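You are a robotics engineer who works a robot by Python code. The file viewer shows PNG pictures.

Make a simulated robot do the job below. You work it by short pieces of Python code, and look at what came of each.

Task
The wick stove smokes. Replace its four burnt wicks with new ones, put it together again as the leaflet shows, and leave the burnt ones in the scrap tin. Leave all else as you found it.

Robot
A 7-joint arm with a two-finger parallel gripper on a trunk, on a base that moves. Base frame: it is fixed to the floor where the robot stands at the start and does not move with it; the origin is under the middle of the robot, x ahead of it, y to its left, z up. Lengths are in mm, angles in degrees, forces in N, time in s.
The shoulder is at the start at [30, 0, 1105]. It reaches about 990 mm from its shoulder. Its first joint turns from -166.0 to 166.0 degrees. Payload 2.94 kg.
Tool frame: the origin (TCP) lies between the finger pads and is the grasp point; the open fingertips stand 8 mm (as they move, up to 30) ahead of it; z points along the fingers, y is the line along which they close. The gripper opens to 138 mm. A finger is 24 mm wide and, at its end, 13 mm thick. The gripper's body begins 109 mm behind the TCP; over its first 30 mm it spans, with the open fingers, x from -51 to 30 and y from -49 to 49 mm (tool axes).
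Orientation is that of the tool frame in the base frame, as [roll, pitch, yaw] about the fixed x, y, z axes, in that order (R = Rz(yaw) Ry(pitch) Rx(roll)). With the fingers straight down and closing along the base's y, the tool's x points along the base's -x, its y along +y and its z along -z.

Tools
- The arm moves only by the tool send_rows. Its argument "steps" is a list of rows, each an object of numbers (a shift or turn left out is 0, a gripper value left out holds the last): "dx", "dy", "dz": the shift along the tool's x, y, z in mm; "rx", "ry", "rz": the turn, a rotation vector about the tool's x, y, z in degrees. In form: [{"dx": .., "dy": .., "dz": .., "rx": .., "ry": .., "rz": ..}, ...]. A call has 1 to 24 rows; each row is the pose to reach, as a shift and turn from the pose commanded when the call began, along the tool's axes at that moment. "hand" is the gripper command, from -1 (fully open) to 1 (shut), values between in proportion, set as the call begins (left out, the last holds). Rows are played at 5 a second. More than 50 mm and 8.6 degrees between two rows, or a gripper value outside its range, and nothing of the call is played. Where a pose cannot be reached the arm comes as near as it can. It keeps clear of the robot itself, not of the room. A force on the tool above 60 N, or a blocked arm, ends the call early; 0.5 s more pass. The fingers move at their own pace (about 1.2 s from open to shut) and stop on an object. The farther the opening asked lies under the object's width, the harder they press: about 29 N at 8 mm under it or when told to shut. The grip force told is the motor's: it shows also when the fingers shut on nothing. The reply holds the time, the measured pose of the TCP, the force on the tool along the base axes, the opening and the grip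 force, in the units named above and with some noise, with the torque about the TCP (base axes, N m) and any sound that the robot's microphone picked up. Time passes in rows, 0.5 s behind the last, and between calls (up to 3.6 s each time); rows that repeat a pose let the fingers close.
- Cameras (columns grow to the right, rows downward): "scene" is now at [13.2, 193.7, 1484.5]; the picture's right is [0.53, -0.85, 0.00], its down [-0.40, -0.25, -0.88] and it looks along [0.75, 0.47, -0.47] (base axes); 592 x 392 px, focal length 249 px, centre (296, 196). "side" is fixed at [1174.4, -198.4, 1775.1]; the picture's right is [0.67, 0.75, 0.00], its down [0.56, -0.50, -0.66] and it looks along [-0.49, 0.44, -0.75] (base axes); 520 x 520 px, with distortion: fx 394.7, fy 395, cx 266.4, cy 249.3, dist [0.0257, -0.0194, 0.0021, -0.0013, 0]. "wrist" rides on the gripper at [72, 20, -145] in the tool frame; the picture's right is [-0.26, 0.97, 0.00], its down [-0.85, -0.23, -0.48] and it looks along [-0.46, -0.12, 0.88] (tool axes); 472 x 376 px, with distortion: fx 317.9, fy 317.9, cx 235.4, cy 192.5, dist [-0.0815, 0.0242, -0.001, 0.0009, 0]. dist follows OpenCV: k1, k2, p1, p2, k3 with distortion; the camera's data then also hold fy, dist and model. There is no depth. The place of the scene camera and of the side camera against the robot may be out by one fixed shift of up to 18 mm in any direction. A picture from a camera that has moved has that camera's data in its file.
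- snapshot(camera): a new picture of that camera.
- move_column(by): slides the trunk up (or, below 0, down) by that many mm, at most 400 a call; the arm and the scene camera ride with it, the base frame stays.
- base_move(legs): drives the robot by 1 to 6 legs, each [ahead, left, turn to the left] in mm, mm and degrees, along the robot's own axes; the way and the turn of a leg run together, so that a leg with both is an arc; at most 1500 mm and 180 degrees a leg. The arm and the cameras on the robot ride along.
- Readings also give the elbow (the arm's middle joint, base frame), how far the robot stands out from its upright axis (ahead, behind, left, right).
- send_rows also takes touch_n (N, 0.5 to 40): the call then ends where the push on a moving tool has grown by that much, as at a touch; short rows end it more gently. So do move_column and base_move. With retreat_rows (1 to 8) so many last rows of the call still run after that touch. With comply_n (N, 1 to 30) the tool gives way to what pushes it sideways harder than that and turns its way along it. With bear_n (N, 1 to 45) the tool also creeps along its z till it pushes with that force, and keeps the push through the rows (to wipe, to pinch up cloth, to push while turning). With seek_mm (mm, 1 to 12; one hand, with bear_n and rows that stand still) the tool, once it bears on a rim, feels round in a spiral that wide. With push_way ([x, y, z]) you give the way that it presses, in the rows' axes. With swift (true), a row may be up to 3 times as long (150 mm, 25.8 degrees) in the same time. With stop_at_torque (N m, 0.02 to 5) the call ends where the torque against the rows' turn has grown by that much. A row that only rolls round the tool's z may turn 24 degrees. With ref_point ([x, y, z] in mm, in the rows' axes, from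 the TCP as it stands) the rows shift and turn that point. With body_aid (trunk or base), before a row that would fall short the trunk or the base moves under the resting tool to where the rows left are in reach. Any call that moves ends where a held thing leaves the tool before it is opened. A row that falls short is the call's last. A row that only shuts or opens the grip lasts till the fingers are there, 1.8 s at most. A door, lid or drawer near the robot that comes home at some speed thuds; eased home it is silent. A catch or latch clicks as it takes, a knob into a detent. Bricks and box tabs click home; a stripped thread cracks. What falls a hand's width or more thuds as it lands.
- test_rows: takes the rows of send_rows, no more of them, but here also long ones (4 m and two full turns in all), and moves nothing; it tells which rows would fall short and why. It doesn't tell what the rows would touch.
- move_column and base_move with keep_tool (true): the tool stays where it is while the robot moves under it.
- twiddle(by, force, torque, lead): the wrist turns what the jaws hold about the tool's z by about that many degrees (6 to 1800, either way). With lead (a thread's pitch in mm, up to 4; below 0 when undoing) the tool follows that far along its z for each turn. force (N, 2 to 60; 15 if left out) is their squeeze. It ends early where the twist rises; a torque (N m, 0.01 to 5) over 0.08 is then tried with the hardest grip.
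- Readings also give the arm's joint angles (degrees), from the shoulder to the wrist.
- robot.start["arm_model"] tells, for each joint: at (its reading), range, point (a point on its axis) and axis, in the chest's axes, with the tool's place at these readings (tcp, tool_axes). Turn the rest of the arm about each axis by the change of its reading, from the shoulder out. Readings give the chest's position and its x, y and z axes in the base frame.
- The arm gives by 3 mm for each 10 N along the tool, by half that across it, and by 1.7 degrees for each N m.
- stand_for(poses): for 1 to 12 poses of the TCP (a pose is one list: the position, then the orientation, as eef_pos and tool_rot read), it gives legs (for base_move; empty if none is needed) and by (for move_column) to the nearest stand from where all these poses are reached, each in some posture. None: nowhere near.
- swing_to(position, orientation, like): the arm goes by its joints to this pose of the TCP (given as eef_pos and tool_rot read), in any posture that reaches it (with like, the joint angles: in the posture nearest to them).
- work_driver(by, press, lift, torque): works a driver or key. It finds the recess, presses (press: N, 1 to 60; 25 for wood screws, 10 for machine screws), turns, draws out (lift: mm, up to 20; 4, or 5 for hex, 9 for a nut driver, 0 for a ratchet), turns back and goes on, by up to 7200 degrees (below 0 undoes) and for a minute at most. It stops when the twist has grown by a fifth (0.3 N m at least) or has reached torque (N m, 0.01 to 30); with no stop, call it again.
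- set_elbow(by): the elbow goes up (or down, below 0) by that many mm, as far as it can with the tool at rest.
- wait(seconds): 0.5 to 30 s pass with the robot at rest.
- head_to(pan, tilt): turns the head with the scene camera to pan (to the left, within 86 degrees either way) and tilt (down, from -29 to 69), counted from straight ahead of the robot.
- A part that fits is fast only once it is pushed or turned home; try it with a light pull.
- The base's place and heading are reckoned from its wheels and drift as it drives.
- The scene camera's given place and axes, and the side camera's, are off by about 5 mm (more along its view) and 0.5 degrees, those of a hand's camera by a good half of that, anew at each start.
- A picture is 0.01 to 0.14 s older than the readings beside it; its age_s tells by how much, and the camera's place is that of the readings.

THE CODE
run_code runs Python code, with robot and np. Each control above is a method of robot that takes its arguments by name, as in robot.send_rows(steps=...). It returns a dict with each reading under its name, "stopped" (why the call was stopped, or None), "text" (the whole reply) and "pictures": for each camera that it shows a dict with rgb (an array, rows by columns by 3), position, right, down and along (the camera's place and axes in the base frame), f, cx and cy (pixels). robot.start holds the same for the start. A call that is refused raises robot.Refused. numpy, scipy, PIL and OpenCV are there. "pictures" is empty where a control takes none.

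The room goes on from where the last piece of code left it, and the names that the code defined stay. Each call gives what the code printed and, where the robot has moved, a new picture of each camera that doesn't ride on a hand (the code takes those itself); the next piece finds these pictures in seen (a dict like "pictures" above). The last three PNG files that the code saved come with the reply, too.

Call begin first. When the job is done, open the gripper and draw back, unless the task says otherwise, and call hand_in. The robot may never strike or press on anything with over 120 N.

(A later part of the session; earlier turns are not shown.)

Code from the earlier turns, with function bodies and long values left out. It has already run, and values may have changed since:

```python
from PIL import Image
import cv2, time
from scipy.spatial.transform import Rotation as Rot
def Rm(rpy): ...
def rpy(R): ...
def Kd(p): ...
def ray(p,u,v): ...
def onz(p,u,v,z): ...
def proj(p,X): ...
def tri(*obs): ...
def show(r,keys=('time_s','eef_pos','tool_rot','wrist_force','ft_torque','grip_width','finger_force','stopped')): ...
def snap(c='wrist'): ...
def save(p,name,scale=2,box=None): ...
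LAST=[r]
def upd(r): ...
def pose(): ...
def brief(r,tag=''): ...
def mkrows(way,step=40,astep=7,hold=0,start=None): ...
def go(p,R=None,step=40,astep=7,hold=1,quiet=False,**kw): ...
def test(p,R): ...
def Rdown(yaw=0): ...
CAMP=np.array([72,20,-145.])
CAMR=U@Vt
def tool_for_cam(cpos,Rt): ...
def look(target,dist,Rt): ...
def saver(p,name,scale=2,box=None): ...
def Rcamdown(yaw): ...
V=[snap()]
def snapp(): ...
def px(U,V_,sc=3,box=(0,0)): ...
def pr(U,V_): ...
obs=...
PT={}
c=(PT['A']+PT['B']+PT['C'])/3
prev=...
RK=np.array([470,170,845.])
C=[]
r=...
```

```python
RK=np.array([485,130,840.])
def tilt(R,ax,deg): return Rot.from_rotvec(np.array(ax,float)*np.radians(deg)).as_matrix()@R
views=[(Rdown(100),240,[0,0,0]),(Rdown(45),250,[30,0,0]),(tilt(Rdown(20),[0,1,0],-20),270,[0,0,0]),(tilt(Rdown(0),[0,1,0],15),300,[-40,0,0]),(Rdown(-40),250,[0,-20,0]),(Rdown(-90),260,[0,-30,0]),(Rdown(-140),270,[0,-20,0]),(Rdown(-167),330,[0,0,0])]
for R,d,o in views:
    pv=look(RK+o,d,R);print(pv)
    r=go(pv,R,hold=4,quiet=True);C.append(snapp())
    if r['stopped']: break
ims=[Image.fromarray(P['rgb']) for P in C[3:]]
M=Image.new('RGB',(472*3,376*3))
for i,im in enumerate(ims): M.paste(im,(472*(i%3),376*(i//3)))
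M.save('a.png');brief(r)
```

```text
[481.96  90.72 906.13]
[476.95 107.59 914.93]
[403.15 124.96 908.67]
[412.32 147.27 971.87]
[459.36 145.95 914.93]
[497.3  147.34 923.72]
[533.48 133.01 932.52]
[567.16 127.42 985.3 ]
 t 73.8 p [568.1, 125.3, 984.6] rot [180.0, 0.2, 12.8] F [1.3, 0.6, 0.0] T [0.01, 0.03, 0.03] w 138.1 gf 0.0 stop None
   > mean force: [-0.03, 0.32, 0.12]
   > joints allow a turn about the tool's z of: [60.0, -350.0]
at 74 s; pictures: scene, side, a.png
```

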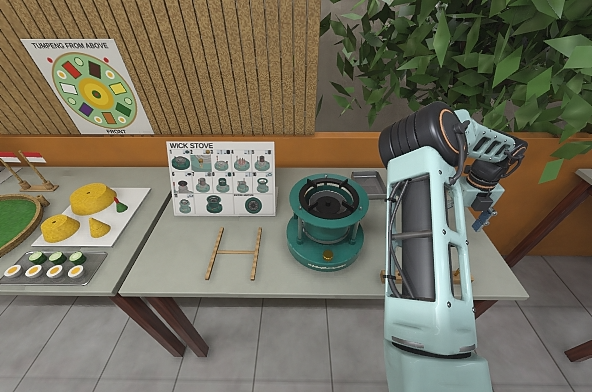

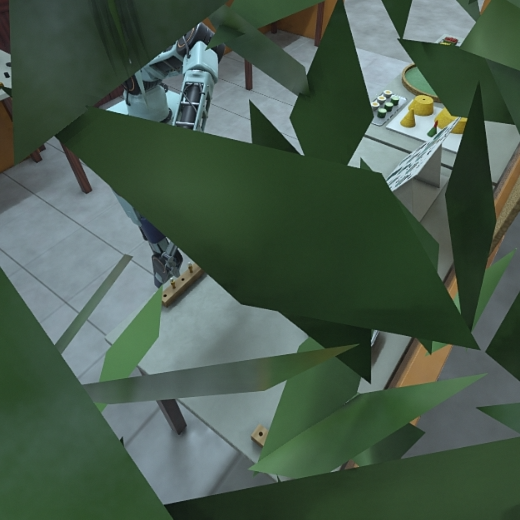

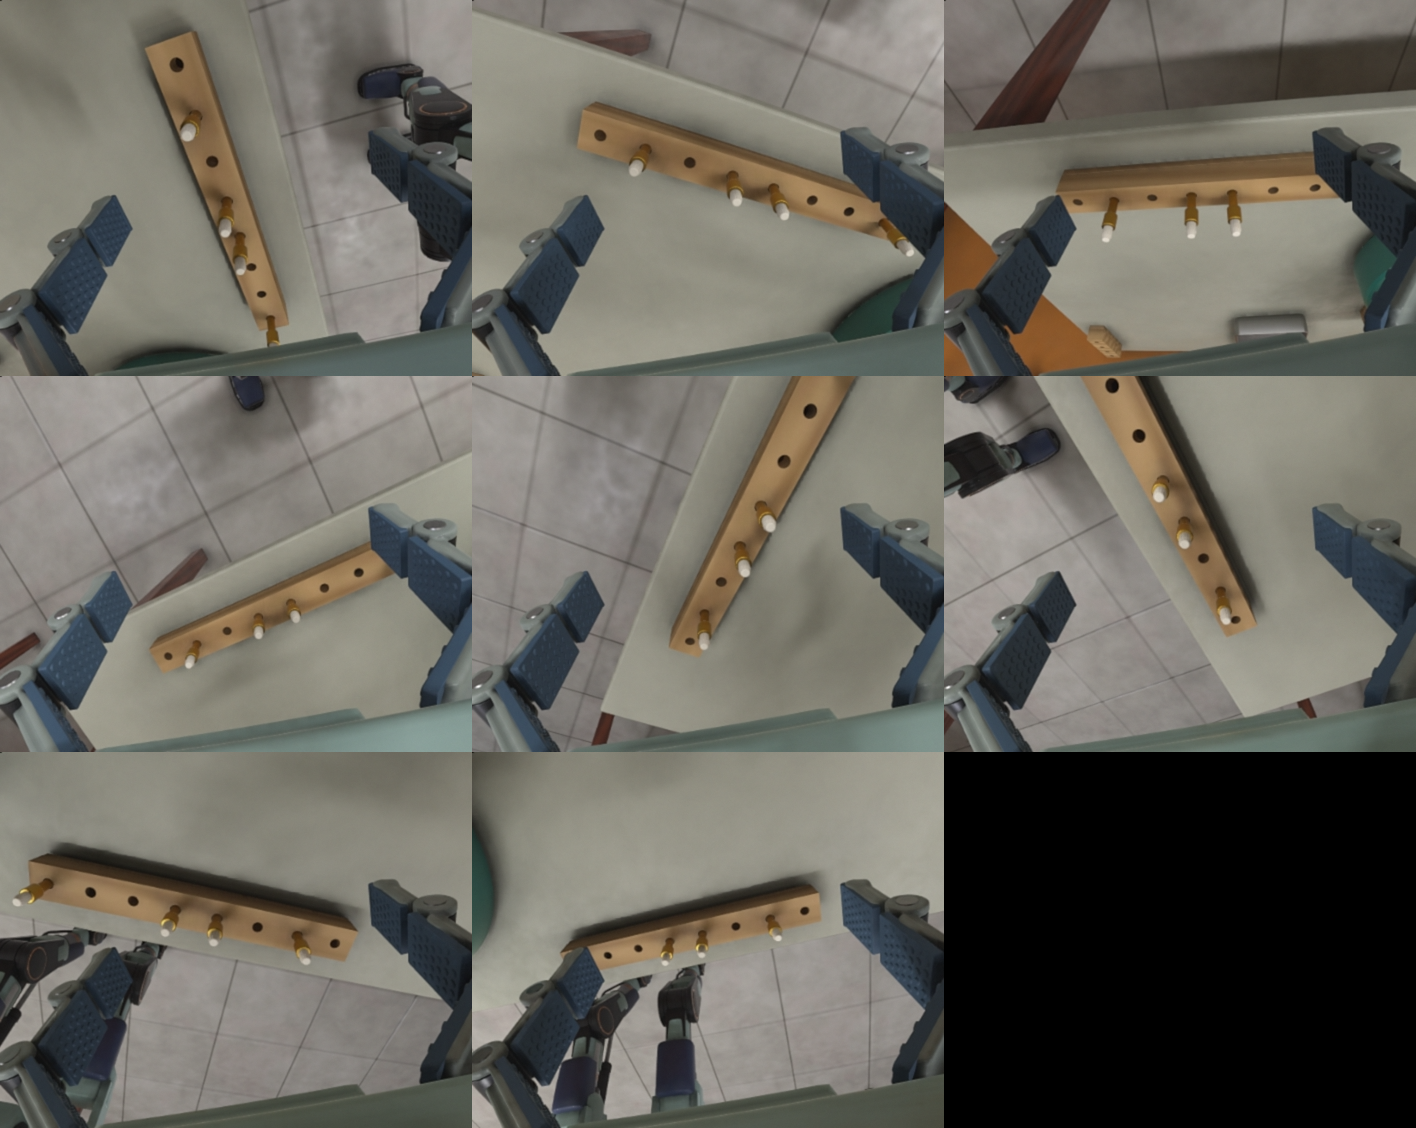

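```python
from scipy.optimize import least_squares
from scipy import ndimage as ndi
def blob(P,u,v,rad=10):
    g=P['rgb'][:,:,0].astype(float)
    u0,v0=int(round(u)),int(round(v))
    if u0<rad or v0<rad or u0>471-rad or v0>375-rad: return None
    w=g[v0-rad:v0+rad+1,u0-rad:u0+rad+1]
    lo=np.percentile(w,3);hi=np.percentile(w,60);th=lo+.6*(hi-lo)
    z=cv2.resize(w,None,fx=4,fy=4,interpolation=cv2.INTER_CUBIC)
    lab,nn=ndi.label(z<th);l=lab[z.shape[0]//2,z.shape[1]//2]
    if l==0: return None
    m=lab==l
    if m[0].any() or m[-1].any() or m[:,0].any() or m[:,-1].any(): return None
    cy,cx=ndi.center_of_mass(m)
    return (u0-rad+(cx+.5)/4-.5,v0-rad+(cy+.5)/4-.5)
init=[[px(411,611),px(629,613),px(959,616),px(1067,617)],[px(602,793),px(708,657),px(908,398),px(988,296)],[px(487,289),px(612,496),px(762,742),px(803,810)],
[(176,65),(212,162),None,(261,294)],[(128,135),(217,163),(340,200),(377,212)],[(133,202),(208,198),(329,190),(371,188)],
[(168,280),(227,255),(324,212),(359,197)],[(218,265),(249,206),(312,85),(338,35)],[None,(259,182),(195,60),None],
[(335,191),(257,175),(133,149),(90,140)],[(333,159),(264,175),(166,196),(136,203)]]
OB=[]
for i,row in enumerate(init):
    for j,q in enumerate(row):
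        if q is None: continue
        b=blob(C[i],*q)
        if b: OB.append((i,j,b))
        else: print('miss',i,j)
def camfrom(P,x,mode):
    if mode=='cam':
        Rc=np.stack([P['right'],P['down'],P['along']],1);U,_,Vt=np.linalg.svd(Rc);Rc=U@Vt
        Rt=Rc@CAMR.T;pos=P['position']+Rt@x[:3]
    else:
        p_,Rt=P['pose'];pos=p_+Rt@(CAMP+x[:3])
    Rc=Rt@CAMR@Rot.from_rotvec(np.radians(x[3:6])).as_matrix()
    Q=dict(P);Q.update(position=pos,right=Rc[:,0],down=Rc[:,1],along=Rc[:,2]);return Q
H0=np.array([tri(*[(C[i],*b) for i,jj,b in OB if jj==j])[0] for j in range(4)])
CAL={}
for mode in ['cam','eef']:
    def f(x):
        Hh=x[6:].reshape(4,3);Q=[camfrom(P,x,mode) for P in C]
        return np.concatenate([proj(Q[i],Hh[j])[0]-b for i,j,b in OB]+[x[:3]*.05,x[3:6]*.3])
    so=least_squares(f,np.r_[np.zeros(6),H0.ravel()]);CAL[mode]=so.x
    res=so.fun[:-6].reshape(-1,2)
    print(mode,so.x[:6],'rms',res.std());print(so.x[6:].reshape(4,3))
    print([ (i,res[[k for k,o in enumerate(OB) if o[0]==i]].mean(0).round(1).tolist()) for i in range(len(C))])
for P in C:
    p_,R_=P['pose'];print(P['position']-p_-R_@CAMP,np.degrees(Rot.from_matrix(np.stack([P['right'],P['down'],P['along']],1)@CAMR.T@R_.T).as_rotvec()))
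```

```text
cam [ 1.48  0.57 -1.71  0.18 -0.64 -0.58] rms 0.5258072490710344
[[519.23  32.44 830.79]
 [504.02 102.47 830.84]
 [481.08 207.46 830.63]
 [473.53 242.5  830.4 ]]
[(0, [0.4, -0.1]), (1, [-0.3, 1.0]), (2, [-0.1, 0.1]), (3, [1.0, 0.2]), (4, [-0.2, -0.2]), (5, [-0.2, -0.5]), (6, [0.3, -0.5]), (7, [0.1, 0.9]), (8, [-0.1, -0.3]), (9, [-0.7, -0.5]), (10, [-0.1, -0.3])]
eef [ 2.48 -2.79 -2.88  0.17  0.02 -0.13] rms 0.5738494024815419
[[518.38  31.97 831.81]
 [503.51 102.23 831.73]
 [481.14 207.73 831.61]
 [473.5  242.88 831.84]]
[(0, [0.3, 0.0]), (1, [-0.4, -0.2]), (2, [0.3, -1.4]), (3, [-0.0, -0.2]), (4, [0.3, -0.0]), (5, [0.4, 0.6]), (6, [0.8, 0.5]), (7, [-0.6, 0.8]), (8, [-0.0, 0.5]), (9, [-0.3, -0.5]), (10, [-0.8, 0.0])]
[ 0.12 -0.22 -1.76] [ 0.16 -0.22 -0.05]
[ 0.02  0.31 -1.2 ] [ 0.05  0.   -0.03]
[-1.11 -1.19 -0.88] [ 0.05 -0.08 -0.11]
[ 1.    0.08 -1.49] [ 0.04 -0.22 -0.05]
[ 0.85  0.99 -0.9 ] [ 0.    0.02 -0.11]
[0.2  0.89 0.49] [ 0.02 -0.09 -0.04]
[ 1.9  0.5 -0.8] [-0.01 -0.09 -0.09]
[-0.31 -0.85 -1.35] [ 0.01 -0.06  0.06]
[-0.38  0.02  0.55] [-0.12 -0.07 -0.01]
[-0.54 -1.12 -1.21] [ 0.09 -0.15 -0.1 ]
[-0.23  1.04 -0.85] [-0.17  0.01  0.  ]
at 74 s; pictures: none, as the robot has not moved
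```

```python
def camfrom2(P,x,w=.5,k=(0,0,0)):
    Rc=np.stack([P['right'],P['down'],P['along']],1);U,_,Vt=np.linalg.svd(Rc);Rc=U@Vt
    Ra=Rc@CAMR.T;p_,Rb=P['pose']
    Rt=Ra@Rot.from_rotvec(w*Rot.from_matrix(Ra.T@Rb).as_rotvec()).as_matrix()
    pos=(1-w)*P['position']+w*(p_+Rb@CAMP)+Rt@x[:3]
    Rc=Rt@CAMR@Rot.from_rotvec(np.radians(x[3:6])).as_matrix()
    Q=dict(P);Q.update(position=pos,right=Rc[:,0],down=Rc[:,1],along=Rc[:,2],f=P['f']+k[0],fy=P['fy']+k[0],cx=P['cx']+k[1],cy=P['cy']+k[2]);Q['tcp']=pos-Rt@(CAMP+x[:3]);Q['Rt']=Rt;return Q
for w in [0,.25,.5,.75,1]:
  for kw in [100,.1]:
    def f(x):
        Hh=x[9:21].reshape(4,3);Q=[camfrom2(P,x,w,x[6:9]) for P in C]
        Pp=x[21:].reshape(4,3);QV=[camfrom2(P,x,w,x[6:9]) for P in V]
        return np.concatenate([proj(Q[i],Hh[j])[0]-b for i,j,b in OB]+[.5*(proj(QV[i],Pp[j])[0]-obs[k][i]) for j,k in enumerate('ABCK') for i in range(4)]+[x[:3]*.1,x[3:6]*1,x[6:9]*kw])
    so=least_squares(f,np.r_[np.zeros(9),H0.ravel(),np.ravel([PT[k] for k in 'ABCK'])]);CAL[w,kw]=so.x
    print(w,kw,so.x[:9],'rms',so.fun[:2*len(OB)].std().round(3),(2*so.fun[2*len(OB):-9].std()).round(3),so.x[9:12],so.x[-3:])
```

```text
0 100 [ 1.77  0.27 -1.47  0.18 -0.56 -0.52 -0.   -0.    0.  ] rms 0.53 0.597 [519.22  32.29 830.17] [ 584.16  498.08 1000.7 ]
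0 0.1 [ 1.39 -0.44 -1.34 -0.26 -1.01 -0.48 -1.86 -3.23  3.09] rms 0.489 0.538 [519.33  31.83 829.87] [ 584.16  498.21 1000.09]
0.25 100 [ 1.93 -0.46 -1.58  0.16 -0.42 -0.41 -0.   -0.    0.  ] rms 0.435 0.463 [518.96  32.24 830.48] [ 584.09  498.64 1001.43]
0.25 0.1 [ 1.32 -1.25 -0.95 -0.18 -0.87 -0.36 -2.53 -3.19  2.56] rms 0.386 0.399 [519.08  31.75 830.17] [ 584.09  498.77 1000.83]
0.5 100 [ 2.11 -1.19 -1.77  0.16 -0.29 -0.3  -0.   -0.    0.  ] rms 0.409 0.412 [518.73  32.16 830.78] [ 584.02  499.2  1002.15]
0.5 0.1 [ 1.26 -2.05 -0.59 -0.1  -0.72 -0.25 -3.31 -3.13  2.04] rms 0.355 0.357 [518.85  31.62 830.45] [ 584.03  499.33 1001.53]
0.75 100 [ 2.31 -1.91 -2.05  0.16 -0.15 -0.19 -0.   -0.    0.  ] rms 0.463 0.474 [518.51  32.04 831.05] [ 583.95  499.75 1002.86]
0.75 0.1 [ 1.19 -2.86 -0.26 -0.02 -0.58 -0.13 -4.2  -3.07  1.54] rms 0.413 0.442 [518.64  31.45 830.7 ] [ 583.98  499.88 1002.2 ]
1 100 [ 2.55 -2.62 -2.41  0.16 -0.01 -0.08 -0.   -0.    0.  ] rms 0.576 0.616 [518.3   31.89 831.31] [ 583.89  500.3  1003.55]
1 0.1 [ 1.12 -3.66  0.04  0.07 -0.43 -0.02 -5.19 -3.01  1.06] rms 0.531 0.604 [518.45  31.23 830.94] [ 583.93  500.43 1002.85]
at 74 s; pictures: none, as the robot has not moved
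```

```python
XC=CAL[.5,100][:6]
def fix(P): return camfrom2(P,XC,.5)
def shot():
    return fix(snapp())
V=[fix(P) for P in V];C=[fix(P) for P in C]
for k,o in obs.items():
    PT[k],e=tri(*[(V[i],*o[i]) for i in range(4)]);print(k,PT[k],e)
def Rcam(az,el,flip=False): # camera looks toward azimuth az, el degrees below level; picture upside down unless flip
    a=np.array([np.cos(np.radians(az))*np.cos(np.radians(el)),np.sin(np.radians(az))*np.cos(np.radians(el)),-np.sin(np.radians(el))])
    rt=np.array([-np.sin(np.radians(az)),np.cos(np.radians(az)),0])
    if flip: rt=-rt
    return np.stack([rt,np.cross(a,rt),a],1)@CAMR.T
go([500,120,1050],Rdown(60),quiet=True)
R=Rcam(75,8);pv=look([584,499,960],400,R);print(pv,rpy(R));tr=test(pv,R)
if 'every row' in tr['text']:
    r=go(pv,R,hold=4);print(r['joint angles'],r['elbow']);V.append(shot());saver(V[-1],'a.png',3)
```

```text
A [ 550.84  399.99 1028.09] [1.01 0.3  0.37 0.94]
B [ 513.43  577.21 1027.15] [0.87 0.48 0.82 0.4 ]
C [ 686.54  521.25 1025.85] [0.59 0.54 0.32 0.16]
K [ 584.03  499.2  1002.16] [0.66 0.24 0.34 0.54]
[523.64 271.83 989.79] [-160.59   51.02  -80.57]
would fall short: row 1 (row 1: joint 7 at its end (1 is at the shoulder); short by 149.0 mm and 60.0 degrees; another posture of the arm reaches the last pose; with body_aid the robot looks for a place from which the rows are in reach)
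at 77 s; pictures: scene, side
```

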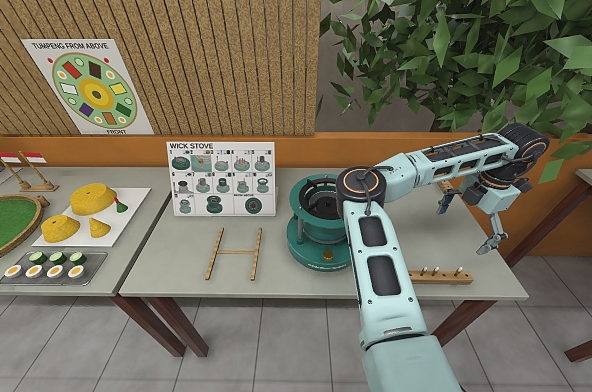

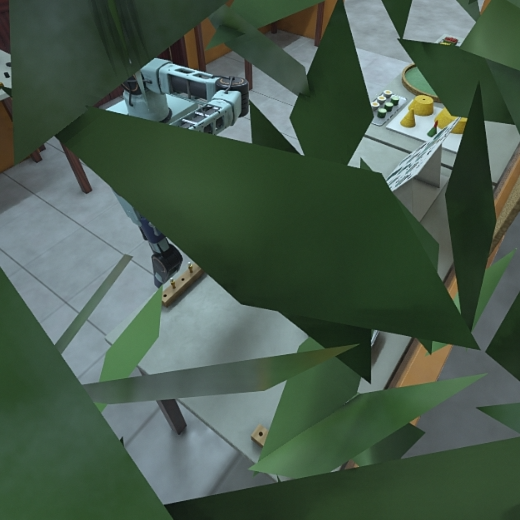

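```python
print(LAST[0]['text'])
for yw in [120,190,270,360]:
    r=go([500,120,1080],Rdown(yw),quiet=True);print(r['joint angles'],r['elbow'])
brief(r)
```

```text
time_s: 76.6
eef_pos: [529.9, 125.0, 1020.5]
tool_rot: [-179.9, 0.1, -60.3]
wrist_force: [0.6, -0.5, 0.0]
ft_torque: [0.01, 0.02, -0.01]
grip_width: 138.1
finger_force: 0.1
joint angles: [-7.4, 86.7, -99.4, 87.1, 87.3, 99.7, 172.8]
elbow: [365.7, 429.8, 1232.0]
out of reach, approached as far as the arm can: row 11 (row 11: joint 7 at its end (1 is at the shoulder); short by 3.0 mm and 4.0 degrees)
joints allow a turn about the tool's z of: [0.0, -360.0]
trunk travel left (down, up): [-425.0, 29.0]
robot x, y, heading: [-13.4, 333.4, 12.4]
stands out: [574.0, 283.0, 283.0, 419.0]
chest position: [-11.9, 331.7, 1205.9]
chest axes: [[0.9761, 0.2175, 0.0001], [-0.2175, 0.9761, 0.0001], [-0.0001, -0.0001, 1.0]]
head pan, tilt: [0.0, 42.1]
[-8.4, 79.4, -101.4, 90.7, 79.3, 101.3, 168.0] [359.9, 431.3, 1278.4]
[-9.4, 72.1, -94.0, 89.8, 71.9, 93.6, 100.7] [347.0, 435.4, 1319.1]
[-9.3, 64.3, -86.2, 89.7, 64.1, 86.8, 23.8] [332.0, 428.3, 1356.2]
[-7.7, 54.0, -74.6, 90.6, 53.1, 77.0, -60.8] [306.0, 409.4, 1409.9]
 t 85.9 p [498.7, 121.1, 1081.2] rot [-179.8, 0.1, 179.8] F [-0.7, 0.0, 0.9] T [-0.03, 0.01, 0.0] w 138.1 gf 0.1 stop None
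   > joints allow a turn about the tool's z of: [240.0, -190.0]
at 86 s; pictures: scene, side
```

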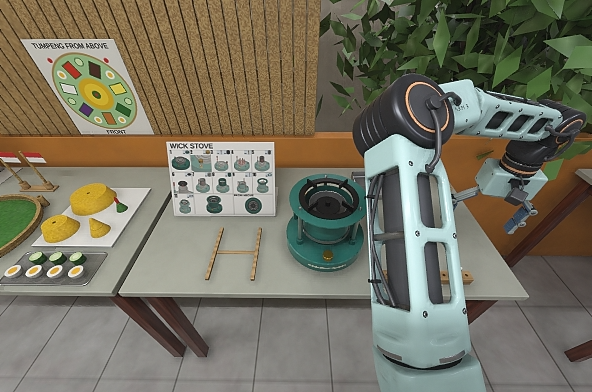

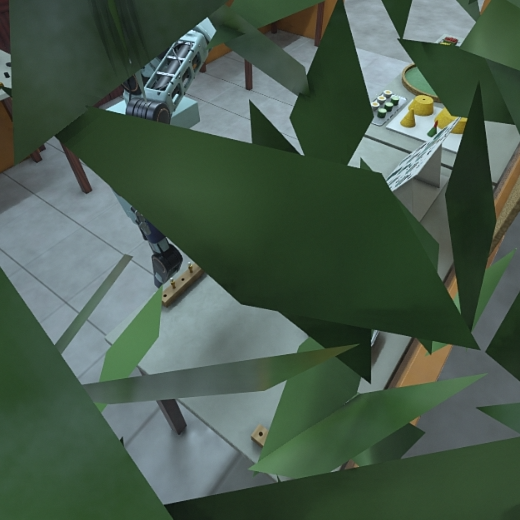

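```python
r=upd(robot.set_elbow(by=100));print(r['joint angles'],r['elbow'])
R=Rcam(75,8);pv=look([584,499,960],400,R);tr=test(pv,R)
if 'every row' in tr['text']:
    r=go(pv,R,hold=4);print(r['joint angles'],r['elbow']);V.append(shot());saver(V[-1],'a.png',3)
```

```text
[20.3, 31.6, -23.1, 90.6, 13.6, 60.4, -34.2] [228.5, 297.9, 1496.8]
every row is in reach
go t 91.5 p [523.2, 271.9, 989.2] rot [-160.6, 51.3, -80.6] F [-0.1, 0.4, 1.0] T [0.01, 0.01, -0.02] w 138.1 gf 0.1 stop None
   > mean force: [-0.02, 0.47, -0.09]
   > joints allow a turn about the tool's z of: [340.0, -90.0]
[58.2, 51.3, 19.1, 94.6, 42.1, 61.7, -150.4] [236.0, 132.4, 1406.8]
at 92 s; pictures: scene, side, a.png
```

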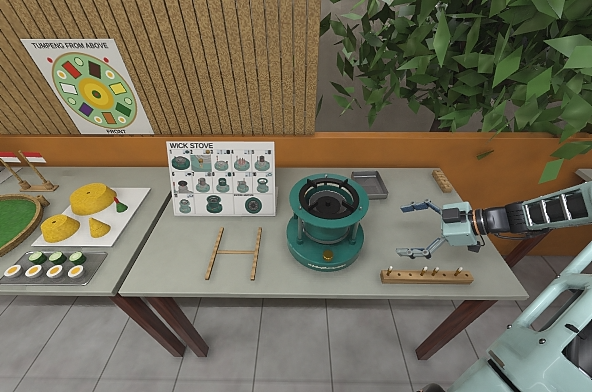

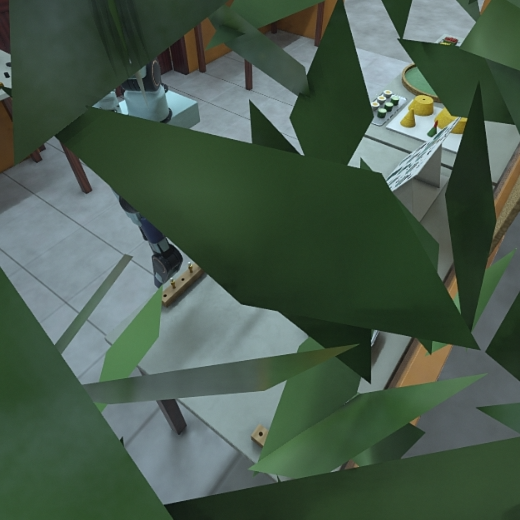

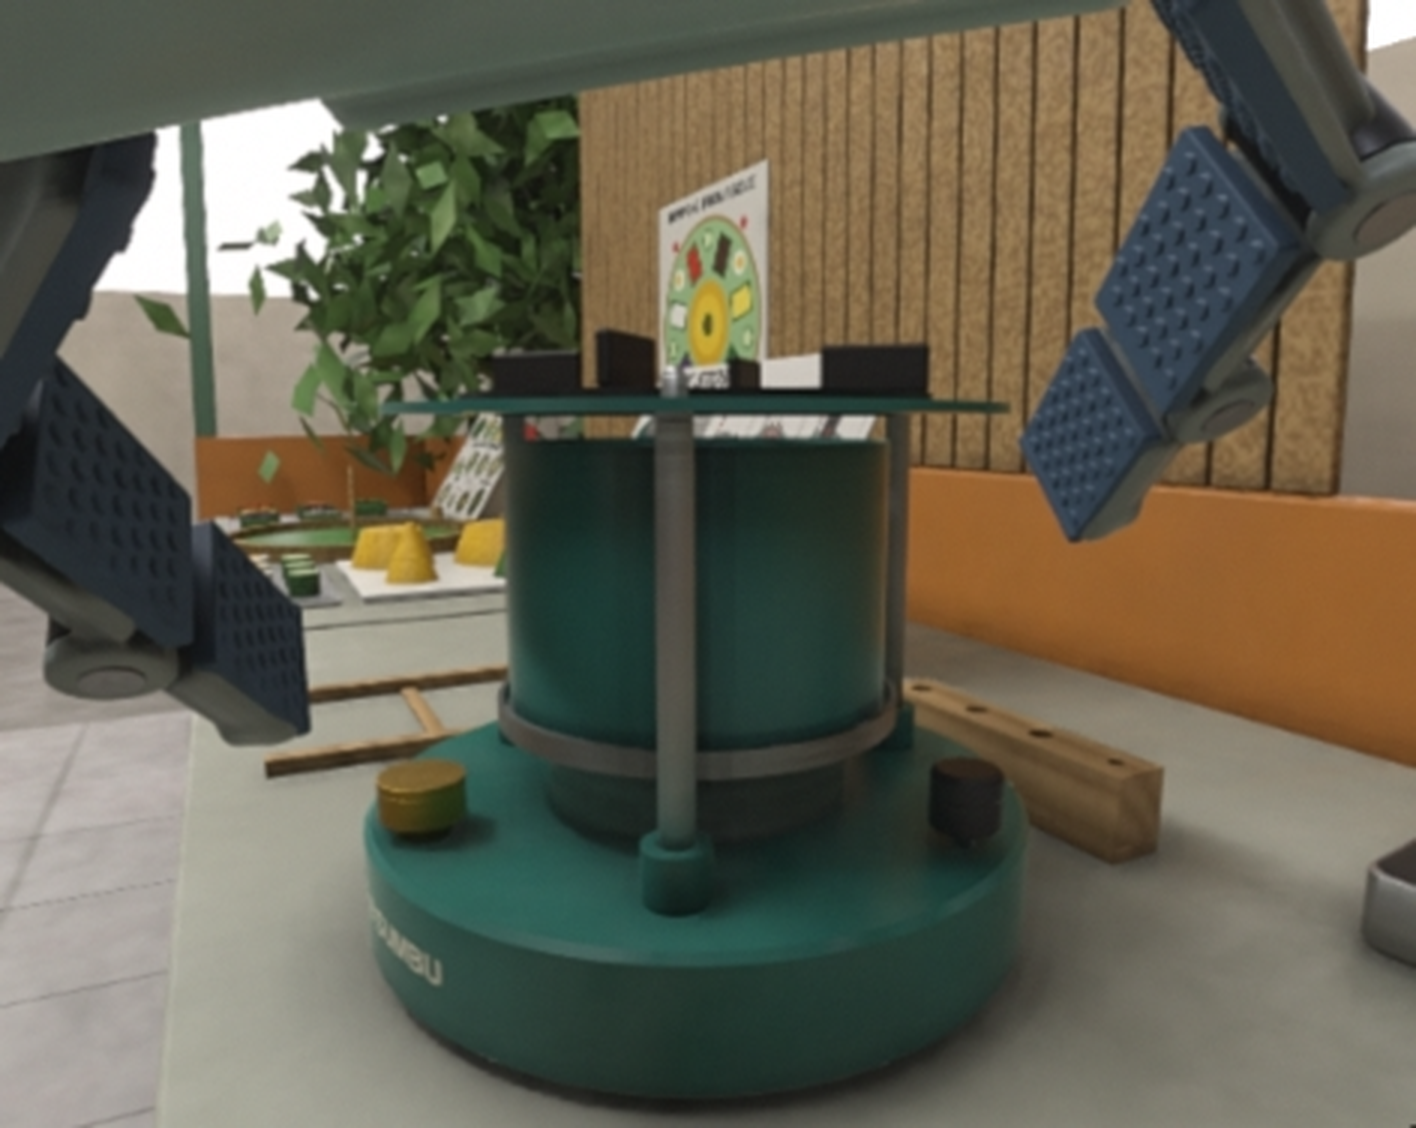

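```python
AX=np.array([583.8,499.3])
def rz_side(P,u,v):  # point of the ray nearest the stove's axis: silhouette radius and height
    o,d=ray(P,u,v);tt=-(o[:2]-AX)@d[:2]/(d[:2]@d[:2]);X=o+tt*d
    return np.array([np.linalg.norm(X[:2]-AX),X[2]])
def oncyl(P,u,v,rr,near=True,ax=None):
    ax=AX if ax is None else ax
    o,d=ray(P,u,v);a=d[:2]@d[:2];b=2*(o[:2]-ax)@d[:2];c=(o[:2]-ax)@(o[:2]-ax)-rr*rr
    tt=(-b+(-1 if near else 1)*np.sqrt(b*b-4*a*c))/2/a;return o+tt*d
P=V[4]
for nme,q in dict(ringL=(383,407),ringR=(1009,407),shR=(886,441),shL=(508,441),shRb=(884,690),dishL=(498,690),dishR=(902,690),neckL=(548,790),neckR=(845,790),tankL=(364,830),tankR=(1028,830),trivR=(928,346)).items():
    print(nme,rz_side(P,*pr(*q)))
for nme,q,rr in [('ringtop',(720,397),125),('ringbot',(720,412),125),('trivtop',(720,387),95),('shieldtop',(720,446),78),('dishtop',(720,753),82),('dishbot',(720,780),82),('tanktop',(700,960),140),('tankbot',(700,1098),140),('posttip',(672,368),103.5),('socktop',(676,845),103.5),('lug',(600,330),97)]:
    print(nme,oncyl(P,*pr(*q),rr))
R=Rcam(62,15);pv=look([584,499,1010],340,R);tr=test(pv,R)
if 'every row' in tr['text']:
    r=go(pv,R,hold=4);print(r['joint angles'],r['elbow']);V.append(shot());saver(V[-1],'a.png',3)
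```

```text
ringL [ 124.66 1017.39]
ringR [ 124.19 1018.18]
shR [  77.36 1004.35]
shL [  77.58 1003.91]
shRb [ 79.51 901.13]
dishL [ 84.26 901.66]
dishR [ 86.9 902. ]
neckL [ 64.75 855.23]
neckR [ 64.5  855.06]
tankL [139.26 853.57]
tankR [139.51 853.23]
trivR [  92.89 1041.83]
ringtop [ 558.24  376.94 1019.34]
ringbot [ 558.26  376.94 1015.09]
trivtop [ 566.54  405.88 1023.07]
shieldtop [ 571.35  422.3  1003.95]
dishtop [570.78 418.34 897.94]
dishbot [570.84 418.33 888.05]
tanktop [549.2  363.64 854.82]
tankbot [549.31 363.62 807.97]
posttip [ 549.96  401.49 1028.53]
socktop [550.9  401.17 874.03]
lug [ 530.5   418.26 1040.97]
every row is in reach
go t 93.0 p [506.4, 348.7, 1052.8] rot [-164.6, 44.6, -96.5] F [-0.2, -0.2, -0.1] T [-0.01, 0.0, -0.04] w 138.1 gf 0.0 stop None
   > mean force: [-0.06, 0.38, -0.1]
   > joints allow a turn about the tool's z of: [320.0, -130.0]
[55.4, 30.2, 24.2, 117.0, 54.5, 44.0, -142.7] [181.7, 207.3, 1499.6]
at 93 s; pictures: scene, side, a.png
```

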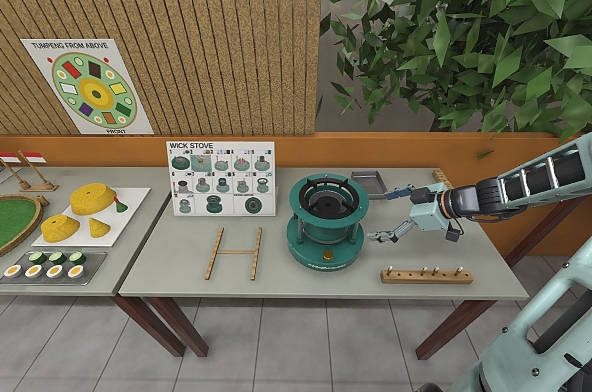

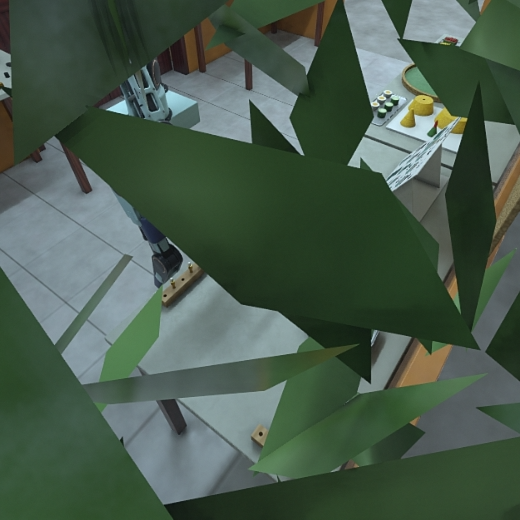

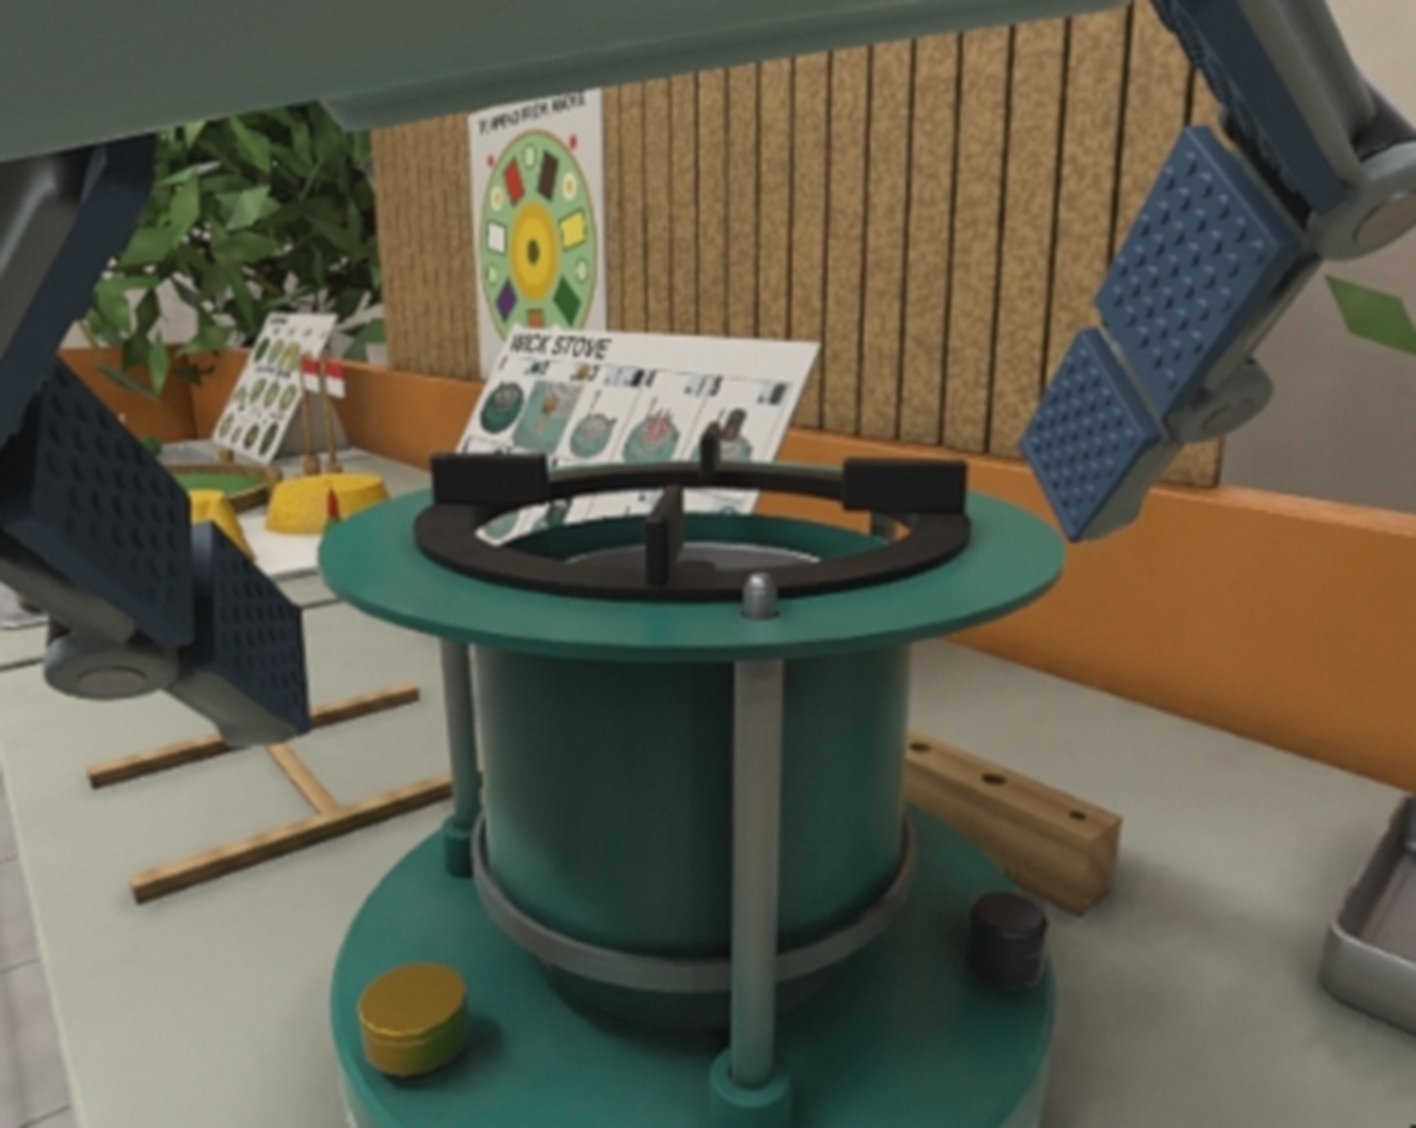

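```python
TH=12.6
nn=np.array([np.cos(np.radians(TH)),np.sin(np.radians(TH)),0]);tt=np.array([-nn[1],nn[0],0]);ZZ=np.array([0,0,1.])
def W(n_,t_,z): return n_*nn+t_*tt+z*ZZ
def NT(X): X=np.array(X,float);return np.array([X[:2]@nn[:2],X[:2]@tt[:2],X[2] if len(X)>2 else 0])
go([450,250,1150],Rdown(27.6),quiet=True)
r=upd(robot.base_move(legs=[[70,0,0]]));print(r['text'])
R=Rdown(27.6)
r=go(W(700,90,1100),R,hold=4);print(r['joint angles']);T1=shot();saver(T1,'a.png',3)
r=go(W(560,300,1200),R,hold=1,quiet=True)
r=go(W(560,680,1200),R,hold=1,quiet=True)
r=go(W(520,720,1020),R,hold=4);print(r['joint angles']);T2=shot();saver(T2,'b.png',3)
```

```text
time_s: 96.9
eef_pos: [517.0, 264.2, 1150.8]
tool_rot: [-179.7, -0.1, -152.7]
wrist_force: [0.0, -0.2, -0.4]
ft_torque: [-0.01, 0.05, -0.03]
grip_width: 138.1
finger_force: 0.1
joint angles: [26.3, 12.5, 2.6, 104.2, -1.0, 63.2, -38.2]
elbow: [190.9, 326.5, 1547.4]
trunk travel left (down, up): [-425.0, 28.0]
robot x, y, heading: [55.6, 344.6, 12.7]
stands out: [485.0, 283.0, 283.0, 283.0]
chest position: [56.5, 346.4, 1204.8]
chest axes: [[0.9765, 0.2157, -0.0004], [-0.2157, 0.9765, 0.0], [0.0004, 0.0001, 1.0]]
head pan, tilt: [0.0, 42.1]
go t 98.6 p [664.8, 238.9, 1099.3] rot [-179.9, 0.0, -152.2] F [0.2, 0.7, 0.1] T [0.04, -0.01, 0.0] w 138.1 gf 0.1 stop None
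   > mean force: [0.22, -0.1, 0.16]
   > joints allow a turn about the tool's z of: [240.0, -150.0]
[25.0, 38.7, 2.4, 72.5, -1.8, 68.8, -37.8]
go t 105.1 p [348.7, 815.1, 1020.9] rot [179.8, 0.1, -152.3] F [0.0, 0.2, 0.2] T [0.0, 0.02, -0.02] w 138.1 gf 0.1 stop None
   > mean force: [-0.18, 0.03, -0.33]
   > joints allow a turn about the tool's z of: [180.0, -250.0]
[-31.5, 36.8, 22.6, 93.2, -16.5, 53.2, 44.7]
at 105 s; pictures: scene, side, a.png, b.png
```

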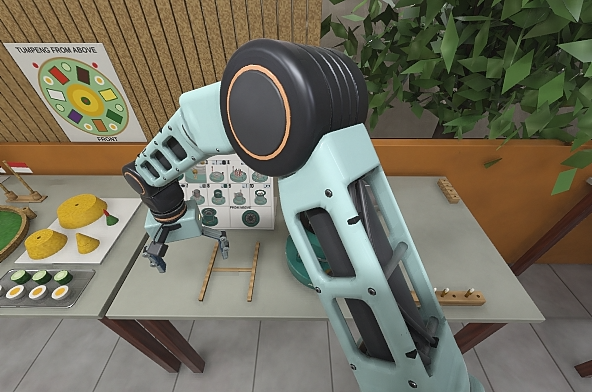

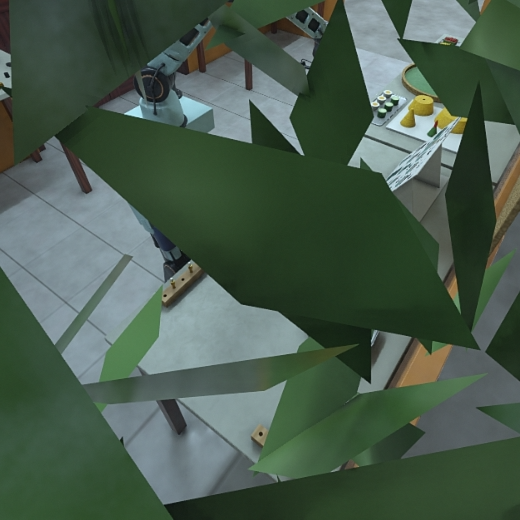

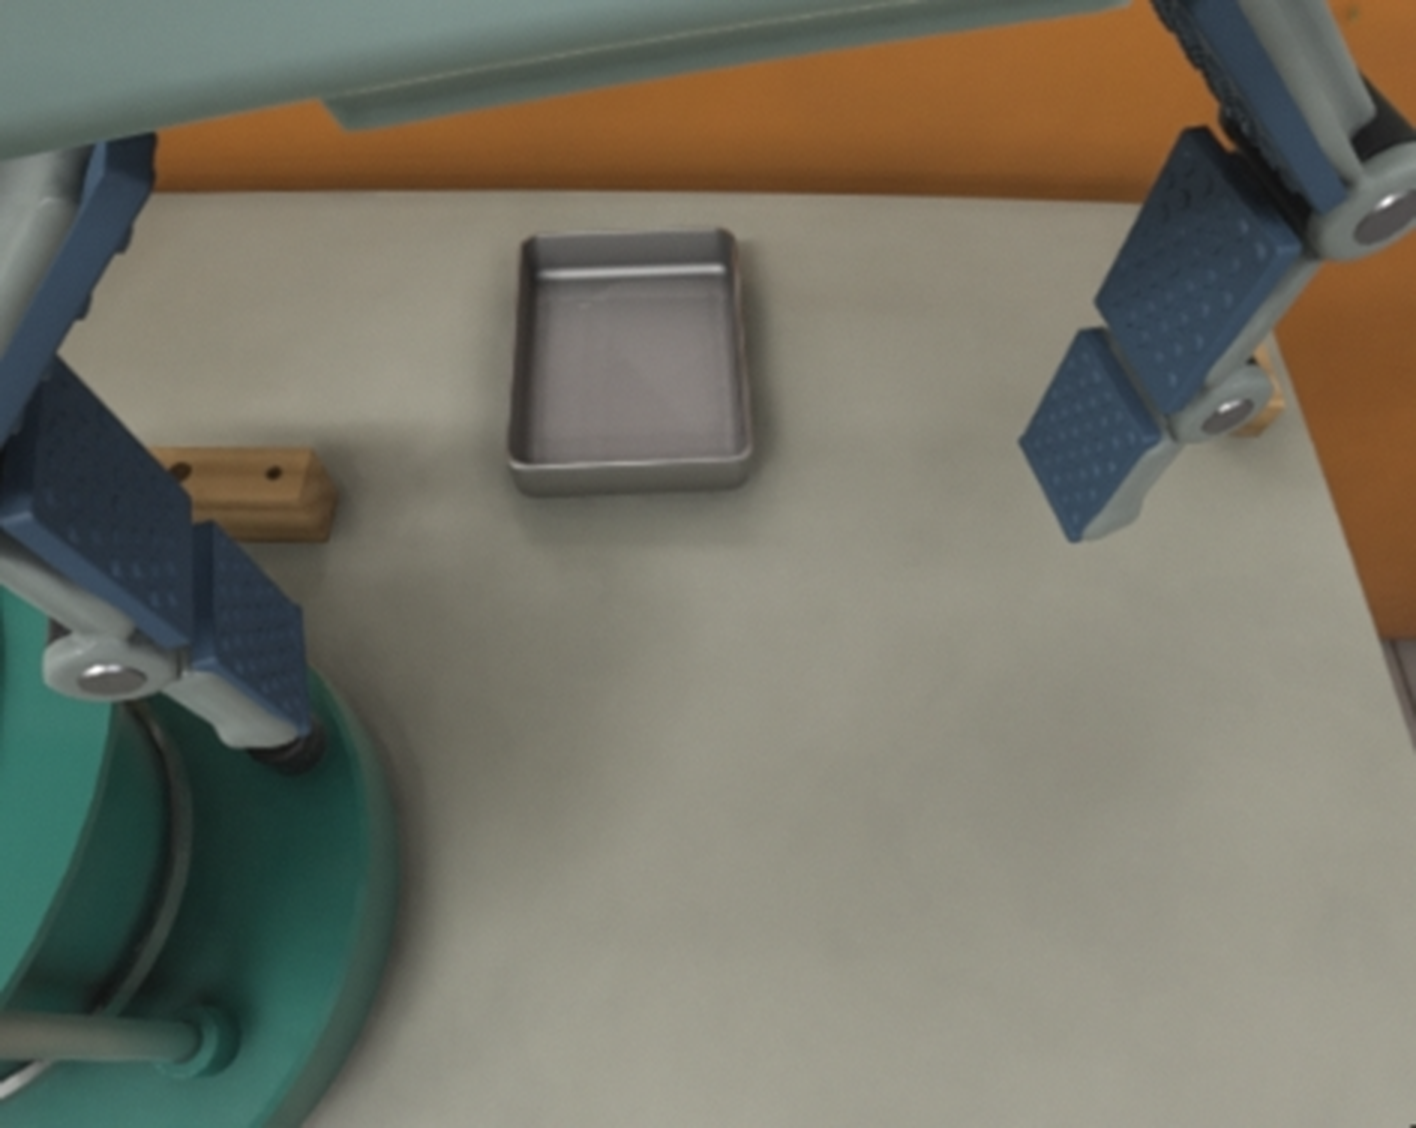

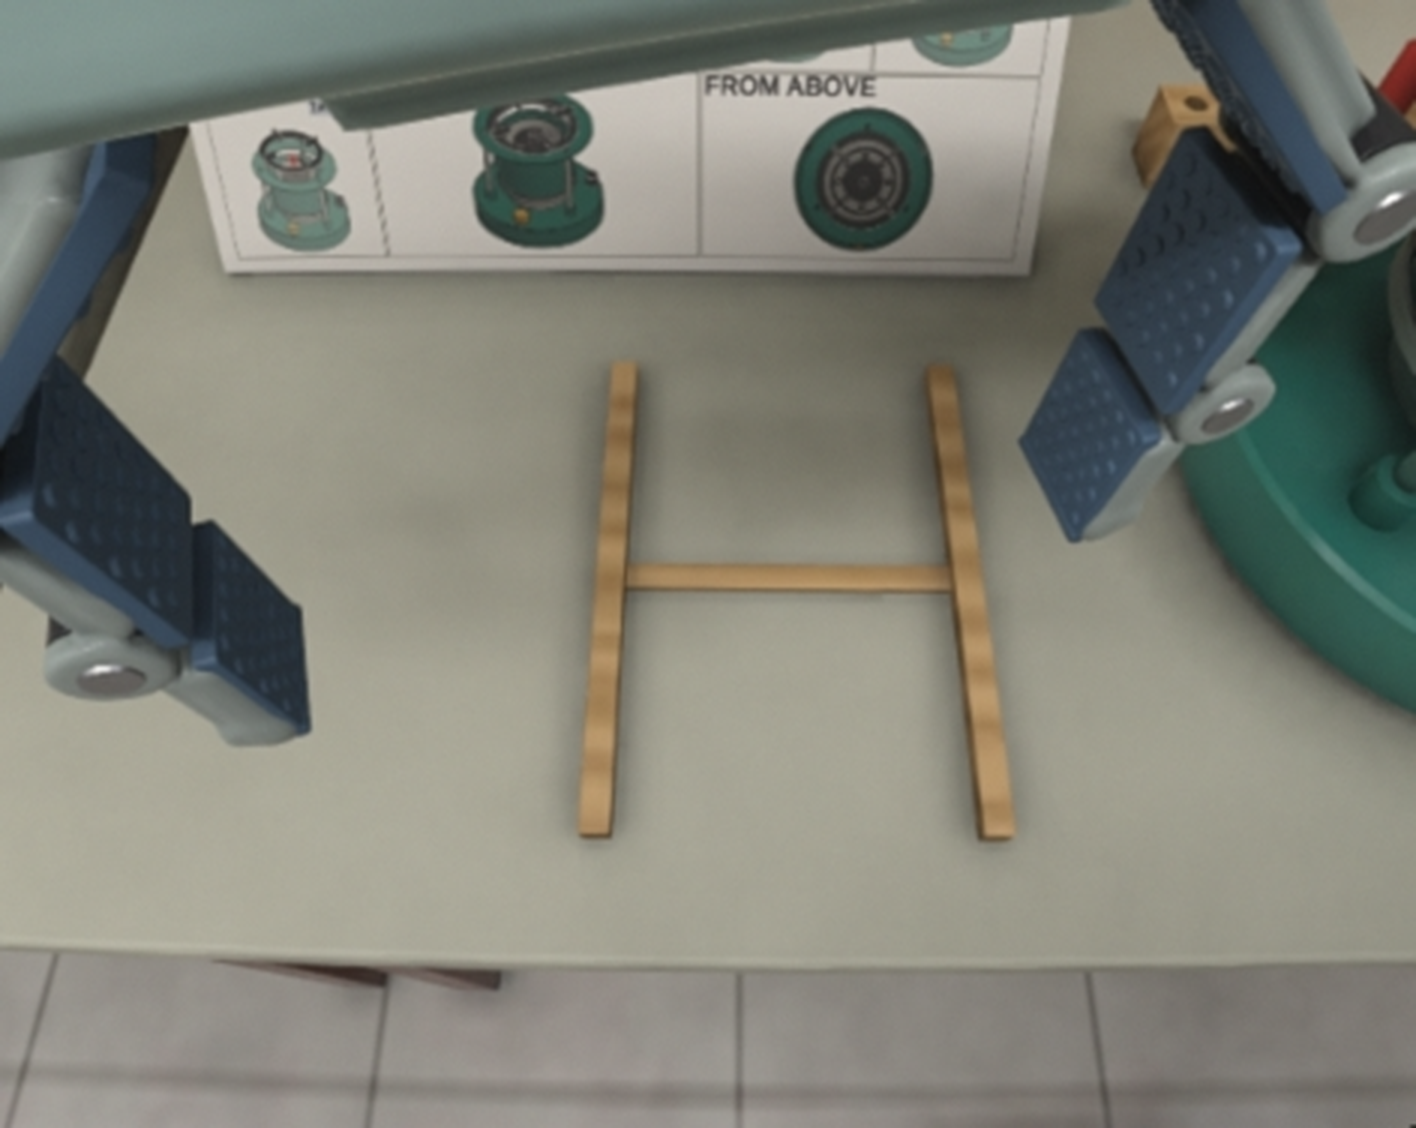

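```python
for nme,q in dict(a=(625,366),b=(939,368),c=(595,833),d=(996,836)).items(): print('H',nme,NT(onz(T2,*pr(*q),817)))
for nme,q in dict(lL=(226,274),lR=(1030,277),edgeF=(700,962),edgeL=(90,360)).items(): print(nme,NT(onz(T2,*pr(*q),807)))
for nme,q in dict(a=(521,236),b=(737,229),c=(511,466),d=(752,457)).items(): print('tin',nme,NT(onz(T1,*pr(*q),837)))
for nme,q in dict(c=(525,495),d=(742,489),blk=(330,541)).items(): print('tinb',nme,NT(onz(T1,*pr(*q),807)))
def hand(h,n=3,quiet=False):
    r=upd(robot.send_rows(steps=[dict(hand=h)]*1+[dict()]*(n-1)))
    if not quiet: brief(r,'hand')
    return r
try:
    r=hand(0.97)
except Exception as e:
    print(e)
```

```text
H a [726.66 755.17 817.  ]
H b [726.43 608.21 817.  ]
H c [513.42 757.21 817.  ]
H d [511.83 611.71 817.  ]
lL [797.79 967.83 807.  ]
lR [795.25 549.99 807.  ]
edgeF [470.56 719.13 807.  ]
edgeL [ 741.48 1023.35  807.  ]
tin a [1055.15  196.58  837.  ]
tin b [1062.01   67.45  837.  ]
tin c [891.04 185.04 837.  ]
tin d [897.51  61.79 837.  ]
tinb c [892.04 182.72 807.  ]
tinb d [896.76  65.74 807.  ]
tinb blk [863.07 283.72 807.  ]
a row must be an object with the names that the interface gives
at 105 s; pictures: none, as the robot has not moved
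```

```python
Z0=dict(dx=0,dy=0,dz=0,rx=0,ry=0,rz=0)
def hand(h,n=3,quiet=False):
    r=upd(robot.send_rows(steps=[dict(Z0) for _ in range(n)],hand=float(h)))
    if not quiet: brief(r,'hand')
    return r
def hw(w): return 1-2*w/138.
go(W(560,880,950),Rdown(12.6),quiet=True)
FG=[]
for i,w in enumerate([60,25,3]):
    hand(hw(w),5);FG.append(shot());save(FG[-1],'abc'[i]+'.png',3,(80,60,400,376))
```

```text
hand t 108.9 p [355.3, 981.6, 948.0] rot [-179.9, -0.3, -167.3] F [0.2, -0.7, 0.1] T [0.02, 0.02, 0.02] w 59.8 gf 0.1 stop None
   > mean force: [-0.06, -0.02, -0.15]
   > joints allow a turn about the tool's z of: [120.0, -240.0]
hand t 110.5 p [355.3, 981.6, 948.0] rot [-179.9, -0.3, -167.3] F [0.8, 0.3, -0.9] T [-0.03, -0.01, 0.04] w 24.5 gf 0.0 stop None
   > mean force: [0.09, 0.1, 0.14]
   > joints allow a turn about the tool's z of: [120.0, -240.0]
hand t 112.1 p [355.3, 981.6, 948.0] rot [-179.9, -0.3, -167.3] F [0.8, 0.2, 0.4] T [-0.01, 0.02, 0.01] w 3.2 gf 0.0 stop None
   > mean force: [-0.2, -0.03, -0.02]
   > joints allow a turn about the tool's z of: [120.0, -240.0]
at 112 s; pictures: scene, side, a.png, b.png, c.png
```

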